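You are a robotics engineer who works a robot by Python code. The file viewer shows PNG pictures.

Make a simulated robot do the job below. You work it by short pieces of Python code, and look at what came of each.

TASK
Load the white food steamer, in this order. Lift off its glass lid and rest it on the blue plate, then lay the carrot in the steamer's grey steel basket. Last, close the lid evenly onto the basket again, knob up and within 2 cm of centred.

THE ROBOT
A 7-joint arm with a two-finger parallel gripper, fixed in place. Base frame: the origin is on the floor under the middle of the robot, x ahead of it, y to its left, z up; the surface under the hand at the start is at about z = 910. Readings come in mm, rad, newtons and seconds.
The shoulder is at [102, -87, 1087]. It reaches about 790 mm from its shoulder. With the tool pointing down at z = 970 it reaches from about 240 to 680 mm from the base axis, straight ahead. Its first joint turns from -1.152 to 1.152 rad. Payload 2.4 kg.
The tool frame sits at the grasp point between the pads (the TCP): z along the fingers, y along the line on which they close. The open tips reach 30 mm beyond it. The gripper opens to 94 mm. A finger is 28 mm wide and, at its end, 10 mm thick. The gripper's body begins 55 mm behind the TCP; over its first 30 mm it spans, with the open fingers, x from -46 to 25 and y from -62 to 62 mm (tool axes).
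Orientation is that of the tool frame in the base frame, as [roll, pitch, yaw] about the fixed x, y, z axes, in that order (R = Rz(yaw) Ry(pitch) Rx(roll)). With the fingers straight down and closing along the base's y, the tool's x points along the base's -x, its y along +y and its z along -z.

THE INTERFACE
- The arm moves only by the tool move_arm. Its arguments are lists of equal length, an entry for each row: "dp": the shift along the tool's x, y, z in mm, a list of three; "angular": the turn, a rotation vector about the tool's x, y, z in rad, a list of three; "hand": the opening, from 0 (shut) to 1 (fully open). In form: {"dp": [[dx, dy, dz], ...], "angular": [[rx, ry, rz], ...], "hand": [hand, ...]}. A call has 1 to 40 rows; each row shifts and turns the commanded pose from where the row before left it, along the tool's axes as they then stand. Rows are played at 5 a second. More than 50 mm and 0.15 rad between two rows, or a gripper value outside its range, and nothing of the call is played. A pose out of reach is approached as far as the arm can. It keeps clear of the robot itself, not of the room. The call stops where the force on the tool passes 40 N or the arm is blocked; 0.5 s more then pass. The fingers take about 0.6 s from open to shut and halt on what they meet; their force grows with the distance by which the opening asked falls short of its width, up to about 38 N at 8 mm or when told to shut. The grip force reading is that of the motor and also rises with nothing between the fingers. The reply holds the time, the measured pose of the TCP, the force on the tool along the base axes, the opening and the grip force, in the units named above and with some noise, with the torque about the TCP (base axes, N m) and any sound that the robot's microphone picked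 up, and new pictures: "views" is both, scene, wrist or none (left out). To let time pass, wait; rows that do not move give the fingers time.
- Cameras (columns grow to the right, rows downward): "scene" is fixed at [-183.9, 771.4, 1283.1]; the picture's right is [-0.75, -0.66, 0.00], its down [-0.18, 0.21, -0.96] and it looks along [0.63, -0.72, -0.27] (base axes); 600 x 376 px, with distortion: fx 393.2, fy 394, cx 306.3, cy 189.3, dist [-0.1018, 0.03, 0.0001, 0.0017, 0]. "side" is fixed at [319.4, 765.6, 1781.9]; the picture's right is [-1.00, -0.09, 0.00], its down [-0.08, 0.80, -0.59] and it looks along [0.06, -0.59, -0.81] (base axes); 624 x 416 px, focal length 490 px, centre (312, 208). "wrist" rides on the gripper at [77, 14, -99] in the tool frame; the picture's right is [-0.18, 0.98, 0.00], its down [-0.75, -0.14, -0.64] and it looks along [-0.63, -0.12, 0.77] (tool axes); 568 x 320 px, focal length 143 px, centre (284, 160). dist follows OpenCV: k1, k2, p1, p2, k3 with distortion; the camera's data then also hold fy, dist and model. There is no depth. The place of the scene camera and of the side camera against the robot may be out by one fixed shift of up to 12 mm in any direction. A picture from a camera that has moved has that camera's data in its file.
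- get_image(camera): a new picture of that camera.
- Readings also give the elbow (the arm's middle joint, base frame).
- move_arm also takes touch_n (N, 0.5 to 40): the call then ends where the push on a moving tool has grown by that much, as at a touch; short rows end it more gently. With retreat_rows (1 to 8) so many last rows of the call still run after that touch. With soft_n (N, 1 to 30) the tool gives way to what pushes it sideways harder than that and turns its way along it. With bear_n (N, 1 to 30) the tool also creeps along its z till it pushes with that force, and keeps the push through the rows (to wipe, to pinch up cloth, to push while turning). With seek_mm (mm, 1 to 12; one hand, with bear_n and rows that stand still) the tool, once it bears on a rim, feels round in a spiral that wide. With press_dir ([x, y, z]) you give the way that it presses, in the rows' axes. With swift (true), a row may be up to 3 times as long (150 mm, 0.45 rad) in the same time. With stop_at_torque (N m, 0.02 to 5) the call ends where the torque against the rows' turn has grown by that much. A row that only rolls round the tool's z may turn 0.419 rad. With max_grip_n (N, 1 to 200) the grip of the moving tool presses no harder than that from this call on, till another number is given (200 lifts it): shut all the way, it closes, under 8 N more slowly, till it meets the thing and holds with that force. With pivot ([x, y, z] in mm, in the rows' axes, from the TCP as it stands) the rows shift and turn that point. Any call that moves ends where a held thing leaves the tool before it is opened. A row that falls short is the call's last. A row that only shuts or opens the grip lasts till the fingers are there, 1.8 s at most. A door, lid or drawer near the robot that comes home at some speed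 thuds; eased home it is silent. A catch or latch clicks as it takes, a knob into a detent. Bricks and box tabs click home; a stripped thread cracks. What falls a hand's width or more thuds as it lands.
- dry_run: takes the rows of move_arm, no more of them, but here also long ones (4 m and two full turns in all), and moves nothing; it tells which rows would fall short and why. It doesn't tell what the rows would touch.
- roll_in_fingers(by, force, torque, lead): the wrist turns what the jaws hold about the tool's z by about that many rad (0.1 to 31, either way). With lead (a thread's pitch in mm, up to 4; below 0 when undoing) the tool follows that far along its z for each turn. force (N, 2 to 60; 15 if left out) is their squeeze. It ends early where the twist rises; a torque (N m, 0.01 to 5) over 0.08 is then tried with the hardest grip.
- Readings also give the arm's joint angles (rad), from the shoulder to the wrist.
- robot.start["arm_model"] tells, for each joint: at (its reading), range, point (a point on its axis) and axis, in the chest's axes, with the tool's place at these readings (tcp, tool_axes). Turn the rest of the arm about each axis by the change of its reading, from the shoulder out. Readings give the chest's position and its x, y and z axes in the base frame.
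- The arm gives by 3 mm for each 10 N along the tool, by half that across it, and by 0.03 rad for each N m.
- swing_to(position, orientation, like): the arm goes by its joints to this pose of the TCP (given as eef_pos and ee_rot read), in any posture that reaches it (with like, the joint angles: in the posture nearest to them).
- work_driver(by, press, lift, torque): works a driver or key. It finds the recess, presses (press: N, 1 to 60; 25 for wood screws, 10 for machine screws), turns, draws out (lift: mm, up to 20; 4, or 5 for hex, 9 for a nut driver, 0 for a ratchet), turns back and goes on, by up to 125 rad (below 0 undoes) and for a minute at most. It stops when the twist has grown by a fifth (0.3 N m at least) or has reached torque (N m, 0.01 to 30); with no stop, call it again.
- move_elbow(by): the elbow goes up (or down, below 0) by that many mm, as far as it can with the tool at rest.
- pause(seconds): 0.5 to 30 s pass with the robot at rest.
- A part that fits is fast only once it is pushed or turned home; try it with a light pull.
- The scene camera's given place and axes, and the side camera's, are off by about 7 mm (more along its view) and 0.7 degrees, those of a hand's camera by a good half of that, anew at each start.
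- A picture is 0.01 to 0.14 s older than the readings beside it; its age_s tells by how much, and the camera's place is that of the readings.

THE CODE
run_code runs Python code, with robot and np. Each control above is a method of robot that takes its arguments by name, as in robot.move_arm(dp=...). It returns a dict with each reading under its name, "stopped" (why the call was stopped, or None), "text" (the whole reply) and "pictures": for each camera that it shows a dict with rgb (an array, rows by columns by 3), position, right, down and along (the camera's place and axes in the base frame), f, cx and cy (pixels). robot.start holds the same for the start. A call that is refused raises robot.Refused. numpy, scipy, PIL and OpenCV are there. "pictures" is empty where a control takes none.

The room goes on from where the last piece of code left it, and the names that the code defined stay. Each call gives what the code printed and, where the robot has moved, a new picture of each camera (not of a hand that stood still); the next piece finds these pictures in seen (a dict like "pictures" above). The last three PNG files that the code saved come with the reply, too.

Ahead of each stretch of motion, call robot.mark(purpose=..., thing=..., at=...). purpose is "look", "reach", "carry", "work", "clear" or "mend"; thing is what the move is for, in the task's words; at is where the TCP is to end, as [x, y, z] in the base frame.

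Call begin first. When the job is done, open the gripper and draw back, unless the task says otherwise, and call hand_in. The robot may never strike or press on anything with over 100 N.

Request:
begin()

```text
The code runs in /workdir/runs/start0.
time: 0.0
eef_pos: [334.1, 8.7, 1288.9]
ee_rot: [3.141, -0.001, -3.141]
force: [0.2, -0.4, 0.3]
ft_torque: [-0.01, 0.04, 0.01]
grip_width: 94.3
grasp_force: 0.1
joint angles: [0.71, -1.101, -0.12, 1.51, 0.0, 1.751, 0.393]
elbow: [92.6, -91.6, 1411.2]
chest position: [-0.1, 1.1, 1119.8]
chest axes: [[1.0, -0.0002, 0.0], [0.0002, 1.0, 0.0], [0.0, 0.0, 1.0]]
at 0 s; pictures: scene, wrist, side
```

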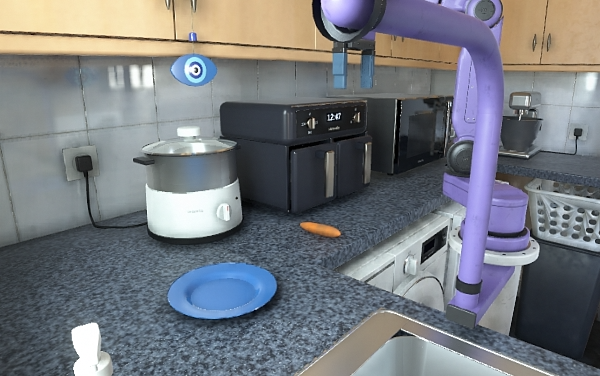

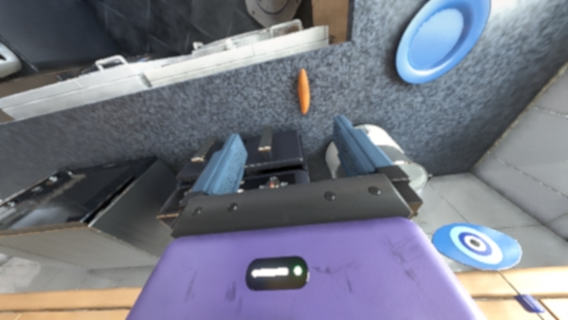

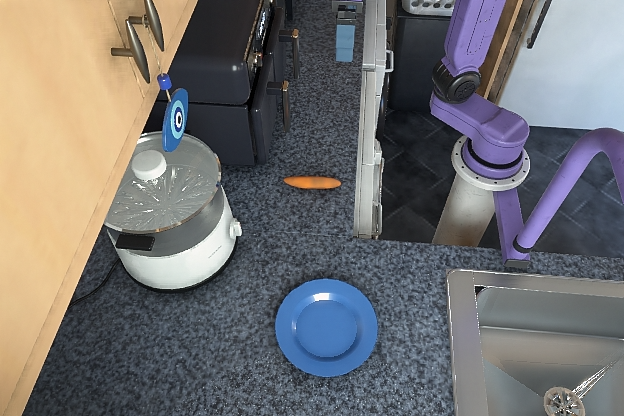

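```python
import numpy as np, cv2
from PIL import Image
print(robot.start.keys())
print(robot.start['text'])
print(robot.start['arm_model'])
P=robot.start['pictures']
for k,v in P.items():
    print(k,{a:(b if a!='rgb' else b.shape) for a,b in v.items()})
def up(img,box,s,name):
    x0,y0,x1,y1=box
    c=img[y0:y1,x0:x1]
    c=cv2.resize(c,None,fx=s,fy=s,interpolation=cv2.INTER_CUBIC)
    Image.fromarray(c).save(name)
up(P['scene']['rgb'],(0,0,600,376),2.5,'a.png')
up(P['side']['rgb'],(0,0,624,416),2.5,'b.png')
up(P['wrist']['rgb'],(0,0,568,320),2.5,'c.png')
```

```text
dict_keys(['stopped', 'text', 'time', 'eef_pos', 'ee_rot', 'force', 'ft_torque', 'grip_width', 'grasp_force', 'joint angles', 'elbow', 'chest position', 'chest axes', 'pictures', 'arm_model'])
time: 0.0
eef_pos: [334.1, 8.7, 1288.9]
ee_rot: [3.141, -0.001, -3.141]
force: [0.2, -0.4, 0.3]
ft_torque: [-0.01, 0.04, 0.01]
grip_width: 94.3
grasp_force: 0.1
joint angles: [0.71, -1.101, -0.12, 1.51, 0.0, 1.751, 0.393]
elbow: [92.6, -91.6, 1411.2]
chest position: [-0.1, 1.1, 1119.8]
chest axes: [[1.0, -0.0002, 0.0], [0.0002, 1.0, 0.0], [0.0, 0.0, 1.0]]
{'at': [0.71, -1.102, -0.12025, 1.51023, -0.00017, 1.75144, 0.39218], 'range': [[-1.11701, 1.11701], [-2.25147, 2.25147], [-1.46608, 2.05949], [0.03491, 2.56563], [-2.86234, 2.86234], [-2.00713, 2.00713], [-3.00197, 3.00197]], 'point': [[0.0, 0.0, -113.0], [101.6, -87.3, -33.0], [101.6, -87.3, 0.0], [93.6, -90.6, 292.3], [167.4, -60.1, 333.8], [333.6, 8.6, 366.7], [333.6, 8.6, 303.7]], 'axis': [[0.0, 0.0, -1.0], [0.0, 0.0, -1.0], [-0.382, 0.9241, 0.0], [-0.382, 0.9241, 0.0], [0.9091, 0.3758, 0.1798], [-0.382, 0.9242, -0.0001], [0.0002, 0.0, -1.0]], 'slides': [False, False, False, False, False, False, False], 'tcp': [333.6, 8.6, 168.7], 'tool_axes': [[-1.0, 0.0002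, -0.0002], [0.0002, 1.0, 0.0], [0.0002, 0.0, -1.0]]}
scene {'position': array([-183.9,  771.4, 1283.1]), 'right': array([-0.7528, -0.6583,  0.    ]), 'down': array([-0.1802,  0.206 , -0.9618]), 'along': array([ 0.6332, -0.724 , -0.2737]), 'f': 393.2, 'cx': 306.3, 'cy': 189.3, 'fy': 394.0, 'dist': array([-1.018e-01,  3.000e-02,  1.000e-04,  1.700e-03,  0.000e+00]), 'model': 'radial', 'age_s': 0.054, 'rgb': (376, 600, 3)}
wrist {'position': array([ 257. ,   22.5, 1388.9]), 'right': array([0.1841, 0.9829, 0.0019]), 'down': array([ 0.753 , -0.1422,  0.6425]), 'along': array([ 0.6317, -0.1169, -0.7664]), 'f': 143.0, 'cx': 284.0, 'cy': 160.0, 'age_s': 0.051, 'rgb': (320, 568, 3)}
side {'position': array([ 319.4,  765.6, 1781.9]), 'right': array([-0.9955, -0.0946,  0.    ]), 'down': array([-0.0764,  0.8034, -0.5905]), 'along': array([ 0.0559, -0.5878, -0.807 ]), 'f': 490.2, 'cx': 312.0, 'cy': 208.0, 'age_s': 0.041, 'rgb': (416, 624, 3)}
at 0 s; pictures: a.png, b.png, c.png
```

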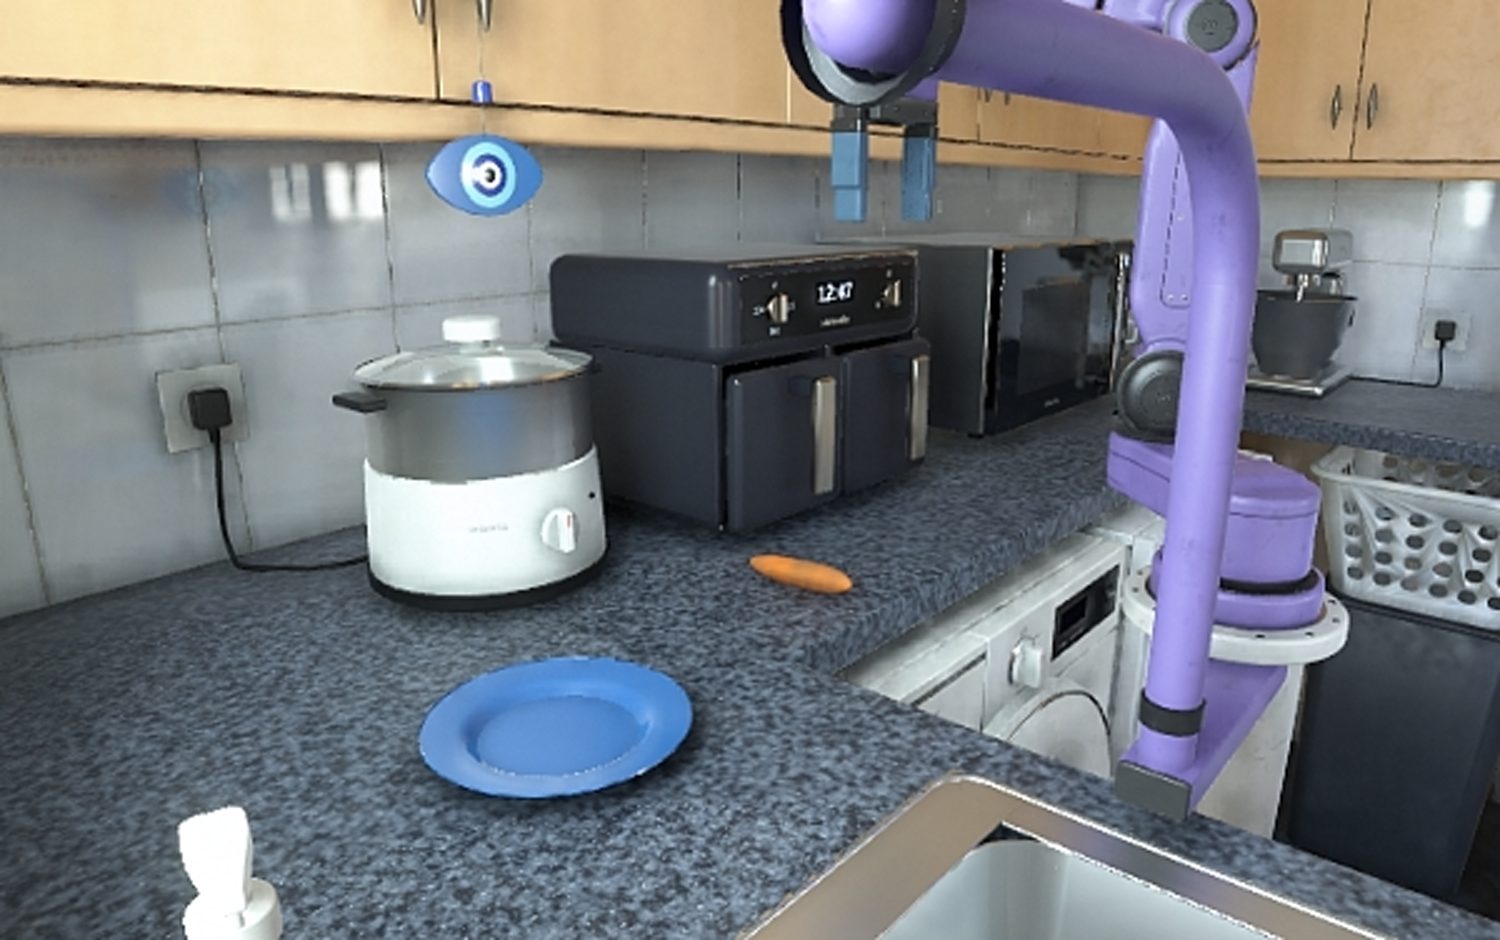

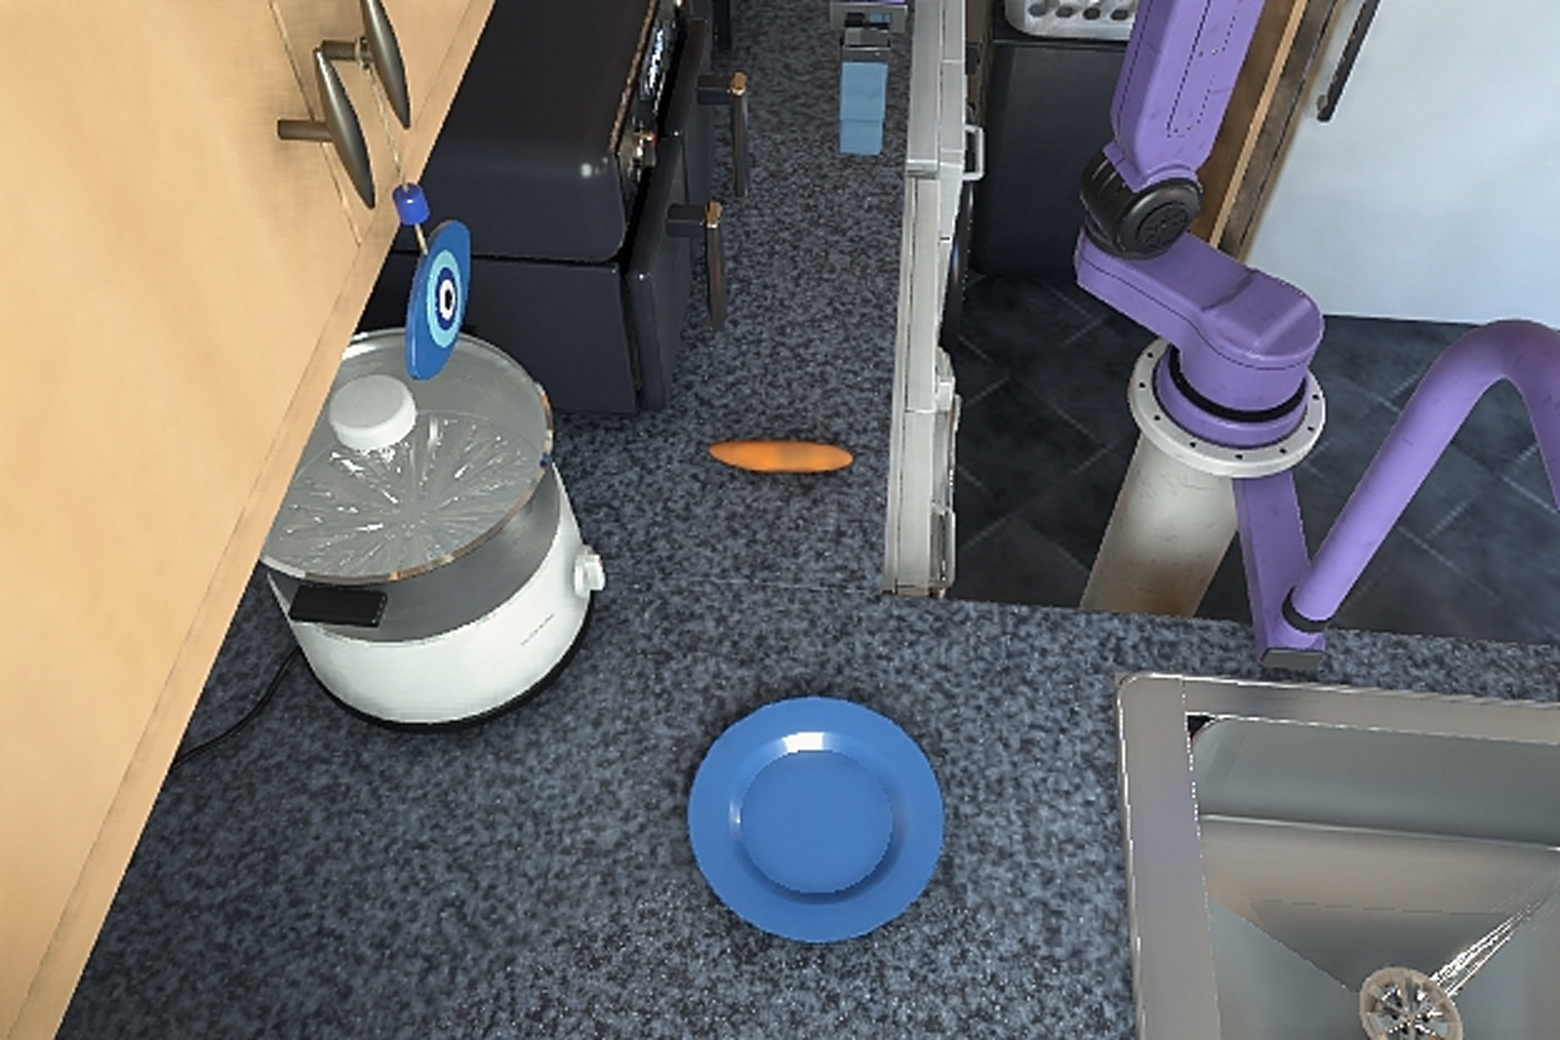

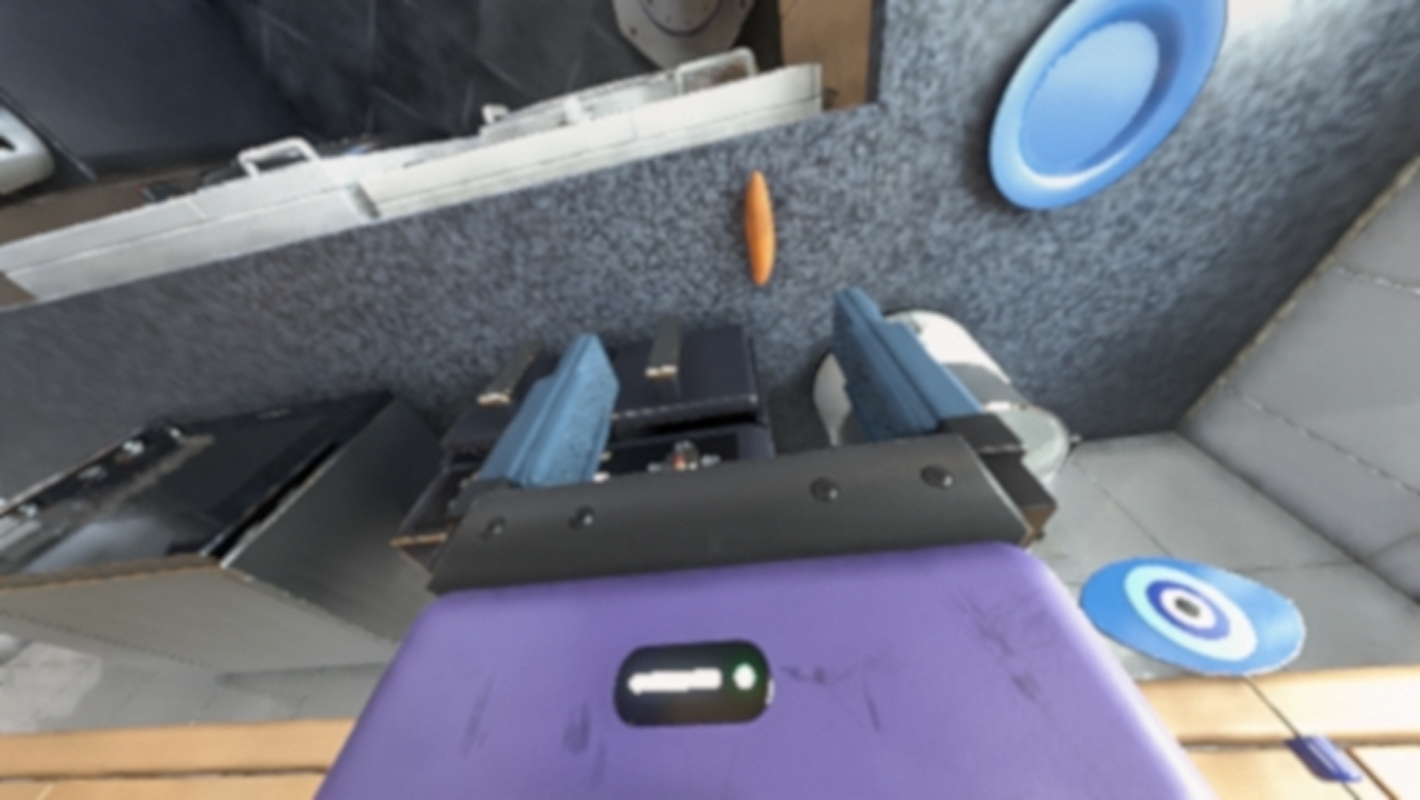

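```python
def ray(cam,u,v):
    fx=cam['f']; fy=cam.get('fy',fx)
    if 'dist' in cam:
        K=np.array([[fx,0,cam['cx']],[0,fy,cam['cy']],[0,0,1]])
        p=cv2.undistortPoints(np.array([[[u,v]]],float),K,np.array(cam['dist']))[0,0]
    else:
        p=np.array([(u-cam['cx'])/fx,(v-cam['cy'])/fy])
    d=np.array(cam['right'])*p[0]+np.array(cam['down'])*p[1]+np.array(cam['along'])
    return np.array(cam['position'],float),d/np.linalg.norm(d)
def proj(cam,X):
    X=np.atleast_2d(np.array(X,float))-cam['position']
    z=X@cam['along']; x=X@cam['right']/z; y=X@cam['down']/z
    if 'dist' in cam:
        k1,k2,p1,p2,k3=cam['dist']; r2=x*x+y*y; k=1+k1*r2+k2*r2**2+k3*r2**3
        x,y=x*k+2*p1*x*y+p2*(r2+2*x*x), y*k+p1*(r2+2*y*y)+2*p2*x*y
    return np.stack([cam['cx']+cam['f']*x,cam['cy']+cam.get('fy',cam['f'])*y],1)
def onz(cam,u,v,z):
    o,d=ray(cam,u,v); return o+d*(z-o[2])/d[2]
def tri(obs):
    A=np.zeros((3,3));b=np.zeros(3);rs=[]
    for c,u,v in obs:
        o,d=ray(c,u,v);M=np.eye(3)-np.outer(d,d);A+=M;b+=M@o;rs.append((o,M))
    X=np.linalg.solve(A,b)
    return X.round(1),[round(float(np.linalg.norm(M@(X-o))),1) for o,M in rs]
def upg(img,box,s,name,step=10,pts=None):
    x0,y0,x1,y1=box
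    c=cv2.resize(img[y0:y1,x0:x1],None,fx=s,fy=s,interpolation=cv2.INTER_CUBIC).copy()
    for x in range((x0//step+1)*step,x1,step):
        X=int((x-x0+0.5)*s); cv2.line(c,(X,0),(X,8),(255,0,0),1); cv2.putText(c,str(x),(X-12,20),0,0.4,(255,0,0),1)
    for y in range((y0//step+1)*step,y1,step):
        Y=int((y-y0+0.5)*s); cv2.line(c,(0,Y),(8,Y),(255,0,0),1); cv2.putText(c,str(y),(10,Y+4),0,0.4,(255,0,0),1)
    if pts is not None:
        for u,v in pts:
            cv2.circle(c,(int(round((u-x0+0.5)*s)),int(round((v-y0+0.5)*s))),1,(255,0,0),-1)
    Image.fromarray(c).save(name)
def avg(name,n=6):
    ims=[robot.get_image(camera=name) for i in range(n)]
    return ims
r=robot.get_image(camera='scene'); print(r.keys(), r['text'])
upg(P['scene']['rgb'],(120,110,260,250),8,'a.png')
upg(P['side']['rgb'],(95,120,255,300),7,'b.png')
upg(P['scene']['rgb'],(140,0,400,120),5,'c.png')
```

```text
dict_keys(['stopped', 'text', 'taken', 'pictures']) taken
at 0 s; pictures: a.png, b.png, c.png
```

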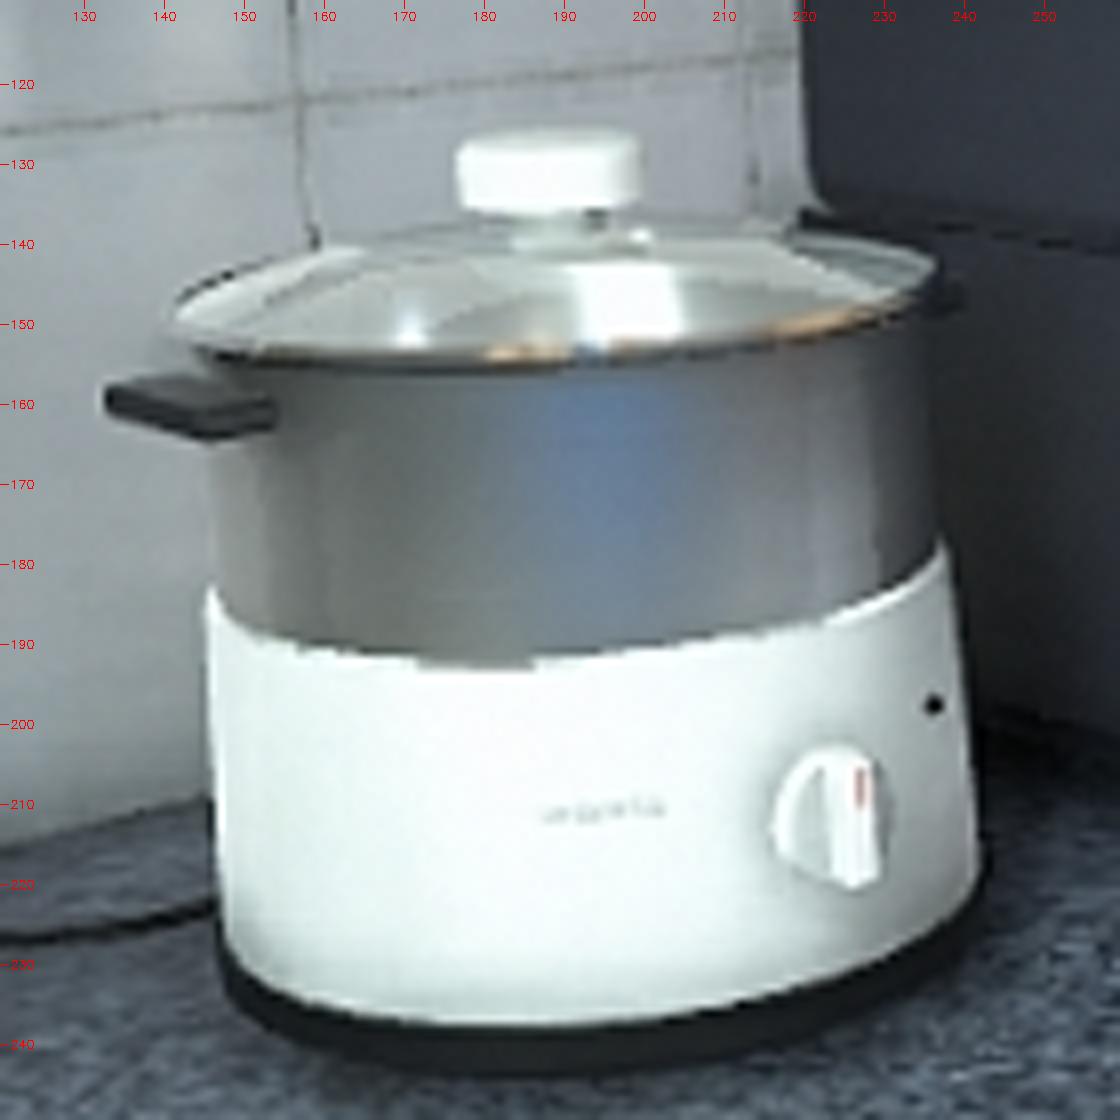

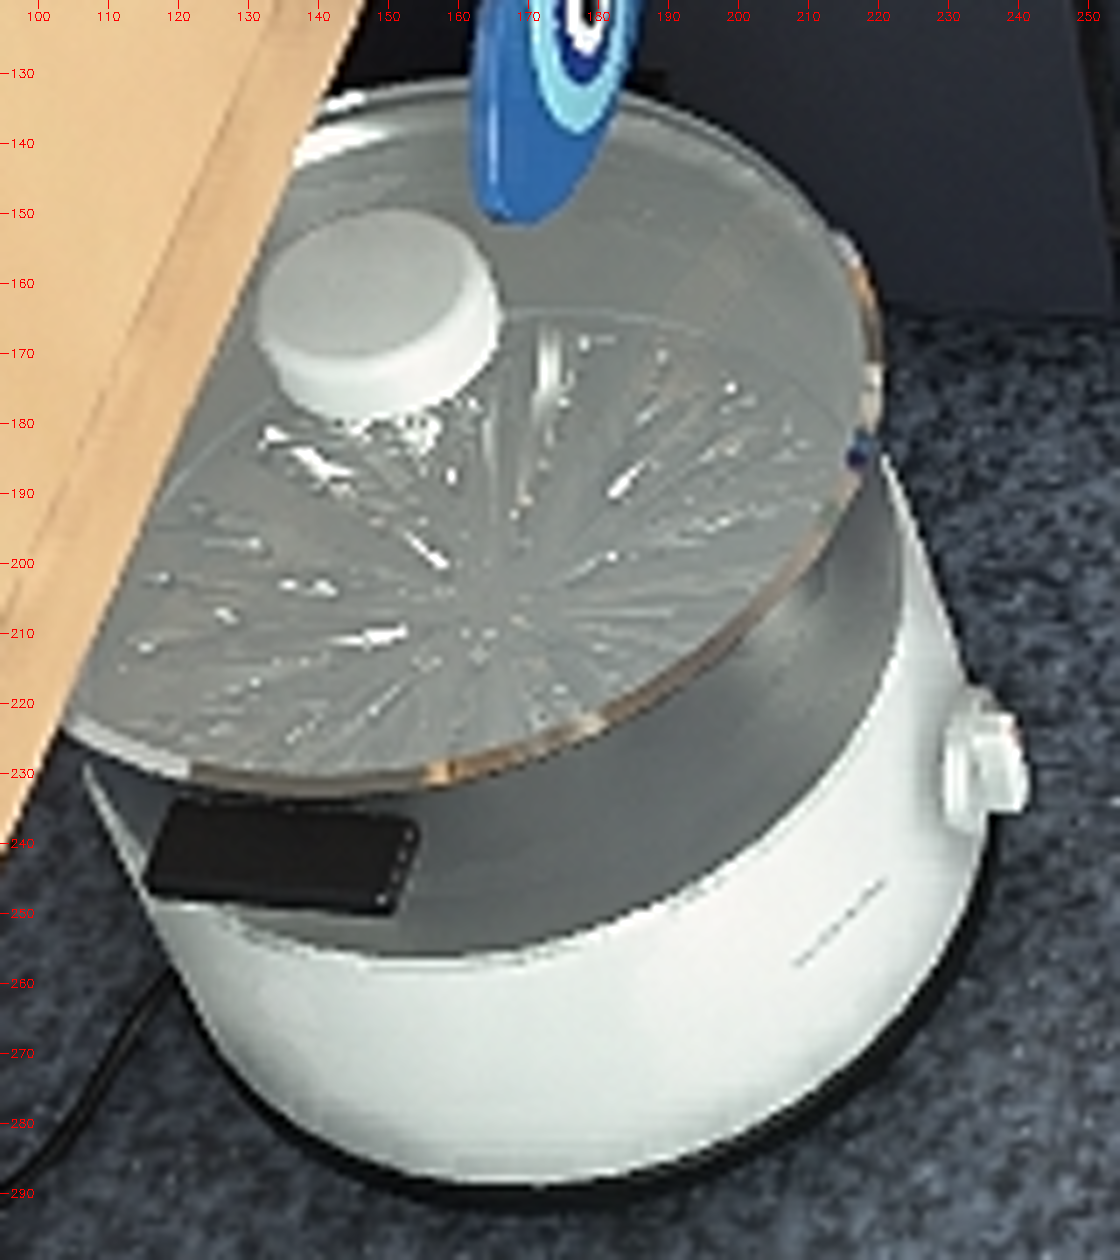

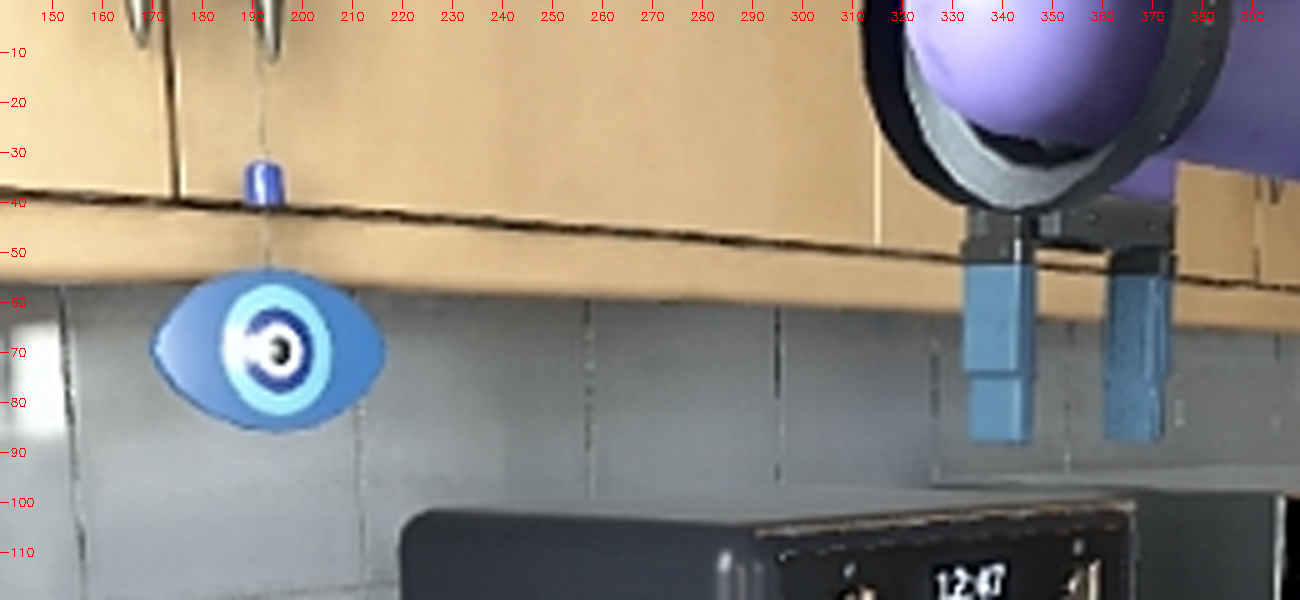

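```python
S,D,W=P['scene'],P['side'],P['wrist']
print('knob top',tri([(S,188,127.3),(D,147.5,160)]))
print('knob mid',tri([(S,188,131),(D,148.7,164.7)]))
print('eye',tri([(S,195.3,69.6),(D,178.7,119),(W,474.5,242.5)]))
print('eye',tri([(S,195.3,69.6),(D,178.7,119)]))
print('bead',tri([(S,192.3,36),(D,164,81),(W,528.5,303)]))
print('eye +y tip',tri([(S,169.5,70),(W,521,254)]))
print('eye -y tip',tri([(S,216.5,70),(W,432,238)]))
print('carrot a',tri([(S,300,224),(D,283.5,180.5),(W,304.5,114.5)]))
print('carrot b',tri([(S,340.5,233.5),(D,341,183),(W,302.5,68)]))
print('plate',tri([(S,222,290),(D,326.5,327)]))
print('counter corner',tri([(S,335,254),(D,353,237),(W,351,41)]))
print('dial',tri([(S,226,212),(D,238,228)]))
for nm,c in (('S',S),('D',D),('W',W)):
    print(nm,proj(c,[[334.1,8.7+52,1258.9],[334.1,8.7-52,1258.9]]).round(1))
upg(D['rgb'],(100,0,380,160),5,'a.png')
upg(D['rgb'],(260,160,400,390),5,'b.png')
upg(S['rgb'],(150,210,370,330),6,'c.png')
```

```text
knob top (array([ 643.3,  252.5, 1172.4]), [2.8, 2.8])
knob mid (array([ 642.9,  254.2, 1163.5]), [2.1, 2.1])
eye (array([ 556.5,  278.8, 1300.5]), [3.7, 2.8, 2.7])
eye (array([ 552.6,  283.3, 1303.3]), [1.5, 1.5])
bead (array([ 560.5,  279.6, 1368.7]), [3.6, 2.9, 2.8])
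eye +y tip (array([ 573. ,  335.1, 1307.9]), [5.7, 5.7])
eye -y tip (array([ 557.4,  224. , 1295.2]), [7.2, 7.2])
carrot a (array([457.3,  59.4, 915.5]), [2.8, 6.2, 4.7])
carrot b (array([323.3,  64.8, 926.5]), [2.7, 3.5, 2.5])
plate (array([326.9, 410.9, 927.4]), [1.0, 1.0])
counter corner (array([280. , 185.4, 922.3]), [24.6, 18.4, 10.1])
dial (array([514.1, 251.2, 987.8]), [2.1, 2.1])
S [[342.2  89.6]
 [368.1  88.8]]
D [[342.5  56.6]
 [345.8  21.3]]
W [[335.2 129.3]
 [237.5 145.2]]
at 0 s; pictures: a.png, b.png, c.png
```

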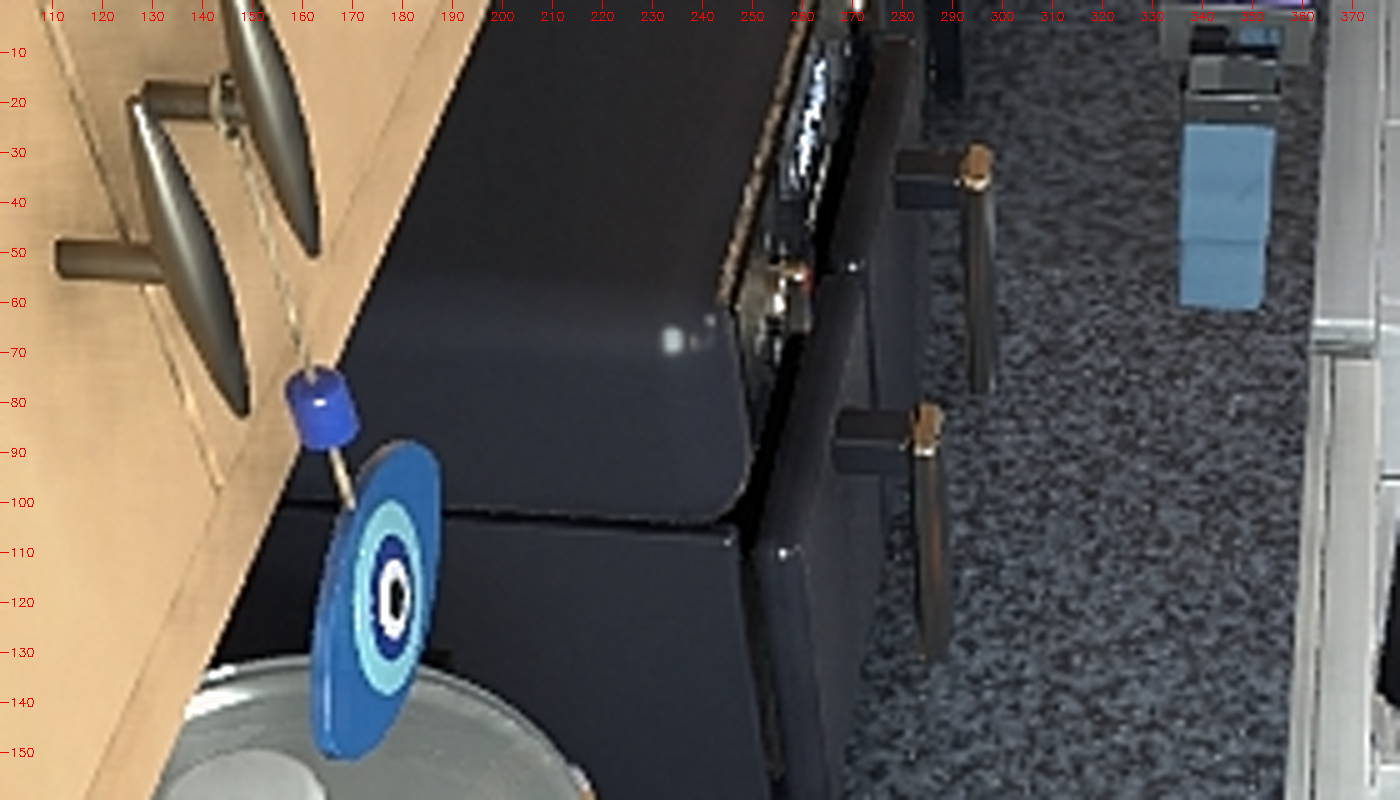

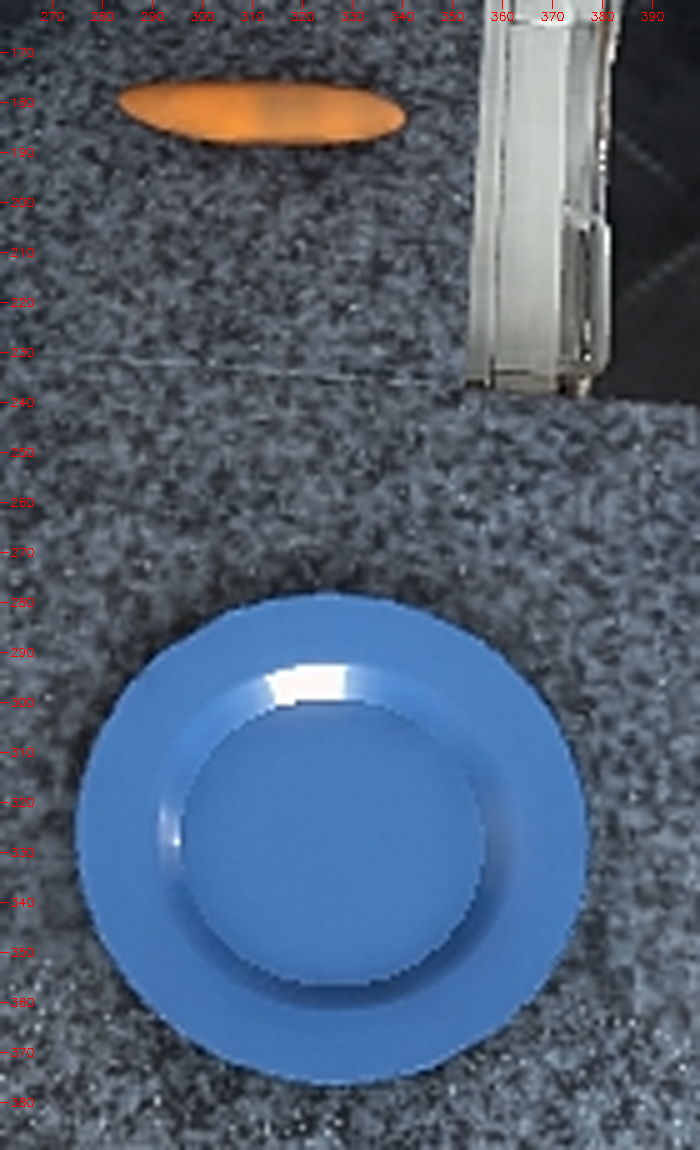

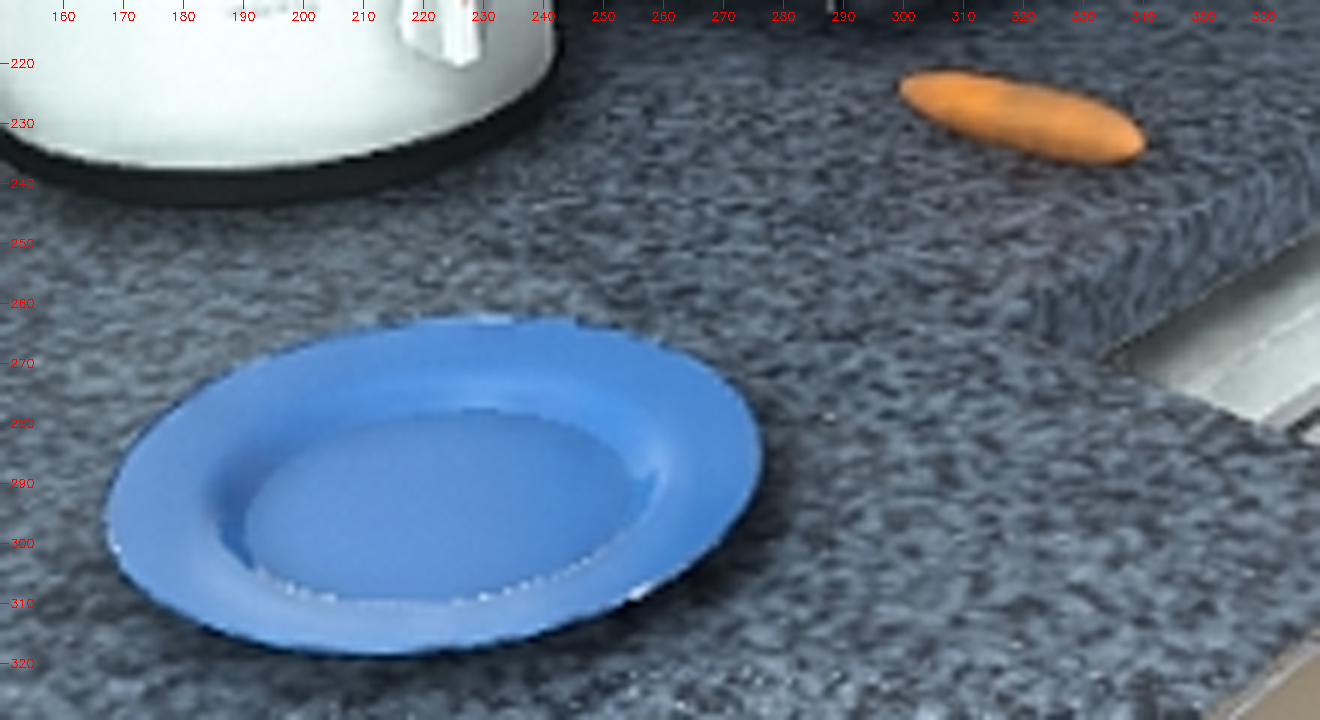

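```python
def avgimg(name,n=8):
    ps=[robot.get_image(camera=name)['pictures'][name] for i in range(n)]
    c=dict(ps[-1]); c['rgb']=np.mean([p['rgb'] for p in ps],0).round().astype(np.uint8); return c
S0,D0,W0=avgimg('scene'),avgimg('side'),avgimg('wrist')
def plane(cam,pts):
    ds=np.array([ray(cam,u,v)[1] for u,v in pts]); n=np.linalg.svd(ds)[2][-1]; return n,n@cam['position']
# cabinet bottom edge: wood / not wood
def wood(im): 
    im=im.astype(float); return im[...,0]-im[...,2]
w=wood(S0['rgb']); ps=[]
for u in list(range(5,165,10))+list(range(225,325,10))+list(range(380,450,10)):
    col=w[45:80,u]; i=np.where(col<25)[0]; i=[k for k in i if np.all(col[k:k+5]<25)][0]
    ps.append((u,45+i-1+(col[i-1]-25)/(col[i-1]-col[i])))
print(np.round(ps,1).tolist())
w=wood(D0['rgb']); pd=[]
for v in list(range(2,70,8))+list(range(105,410,15)):
    row=w[v,:]; i=np.where(row[:210]>35)[0]; 
    u0=int(197-v*175/416); seg=row[u0-8:u0+10]; k=np.where(seg<35)[0][0]
    pd.append((u0-8+k-1+(seg[k-1]-35)/(seg[k-1]-seg[k]),v))
print(np.round(pd,1).tolist())
n1,c1=plane(S0,ps); n2,c2=plane(D0,pd)
for y in (0,150,250,400):
    print(y,np.linalg.solve(np.array([n1,n2,[0,1,0]]),[c1,c2,y]).round(1))
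print('door gap bottom',tri([(S,174.8,39.5),(D,143.8,97.5),(W,539,299)]), tri([(S,174.8,39.5),(D,143.8,97.5)]))
print('handle tips',tri([(S,168,9.5),(D,148,83)]),tri([(S,194,12),(D,162.5,51)]))
print('fryer handle top',tri([(S,330,151),(D,285,83),(W,264.5,148)]))
print('fryer corner top',tri([(S,289,106),(D,243,62)]))
print('fryer corner bottom',tri([(S,288,212),(D,254,165)]))
print('eye tips',tri([(S,169.5,70),(D,166,149)]),tri([(S,216.5,70),(D,184,90)]))
print('basket handle corners',tri([(S,132.5,158),(D,115,246)]),tri([(S,145.5,161),(D,150,248.5)]))
upg(S0['rgb'],(300,0,560,200),5,'a.png')
upg(W0['rgb'],(300,90,568,320),5,'b.png')
```

```text
[[5.0, 53.8], [15.0, 54.0], [25.0, 54.3], [35.0, 54.3], [45.0, 54.4], [55.0, 54.5], [65.0, 54.6], [75.0, 54.7], [85.0, 54.9], [95.0, 55.1], [105.0, 55.3], [115.0, 55.4], [125.0, 55.4], [135.0, 55.9], [145.0, 56.2], [155.0, 56.1], [225.0, 58.2], [235.0, 58.7], [245.0, 59.1], [255.0, 59.3], [265.0, 59.7], [275.0, 59.9], [285.0, 60.4], [295.0, 60.7], [305.0, 61.4], [315.0, 61.6], [380.0, 65.4], [390.0, 66.0], [400.0, 66.4], [410.0, 67.2], [420.0, 67.8], [430.0, 68.4], [440.0, 69.1]]
[[196.8, 2.0], [193.5, 10.0], [190.1, 18.0], [186.7, 26.0], [183.3, 34.0], [179.8, 42.0], [176.6, 50.0], [173.0, 58.0], [169.6, 66.0], [152.8, 105.0], [146.7, 120.0], [139.9, 135.0], [133.9, 150.0], [127.7, 165.0], [121.1, 180.0], [114.8, 195.0], [108.4, 210.0], [102.3, 225.0], [95.8, 240.0], [89.3, 255.0], [82.8, 270.0], [76.6, 285.0], [70.4, 300.0], [63.8, 315.0], [57.4, 330.0], [51.0, 345.0], [44.6, 360.0], [38.2, 375.0], [31.8, 390.0], [25.4, 405.0]]
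0 [ 580.     0.  1329.3]
150 [ 580.5  150.  1329.4]
250 [ 580.8  250.  1329.4]
400 [ 581.3  400.  1329.5]
door gap bottom (array([ 579.3,  309.7, 1363.3]), [3.0, 2.8, 1.7]) (array([ 576.4,  312.6, 1364.9]), [2.2, 2.2])
handle tips (array([ 546.9,  342.8, 1416.5]), [0.7, 0.7]) (array([ 546.1,  284.5, 1417.2]), [0.4, 0.4])
fryer handle top (array([ 456.9,  -63. , 1091. ]), [3.0, 0.4, 2.6])
fryer corner top (array([ 516.4,   36.1, 1214.8]), [1.2, 1.2])
fryer corner bottom (array([523.5,  36.9, 929.5]), [1.4, 1.4])
eye tips (array([ 555.3,  341.5, 1303. ]), [2.6, 2.6]) (array([ 560.6,  222.6, 1303. ]), [1.6, 1.6])
basket handle corners (array([ 672.1,  385.8, 1114.2]), [1.8, 1.8]) (array([ 614.9,  384.1, 1114.2]), [0.9, 0.9])
at 0 s; pictures: a.png, b.png
```

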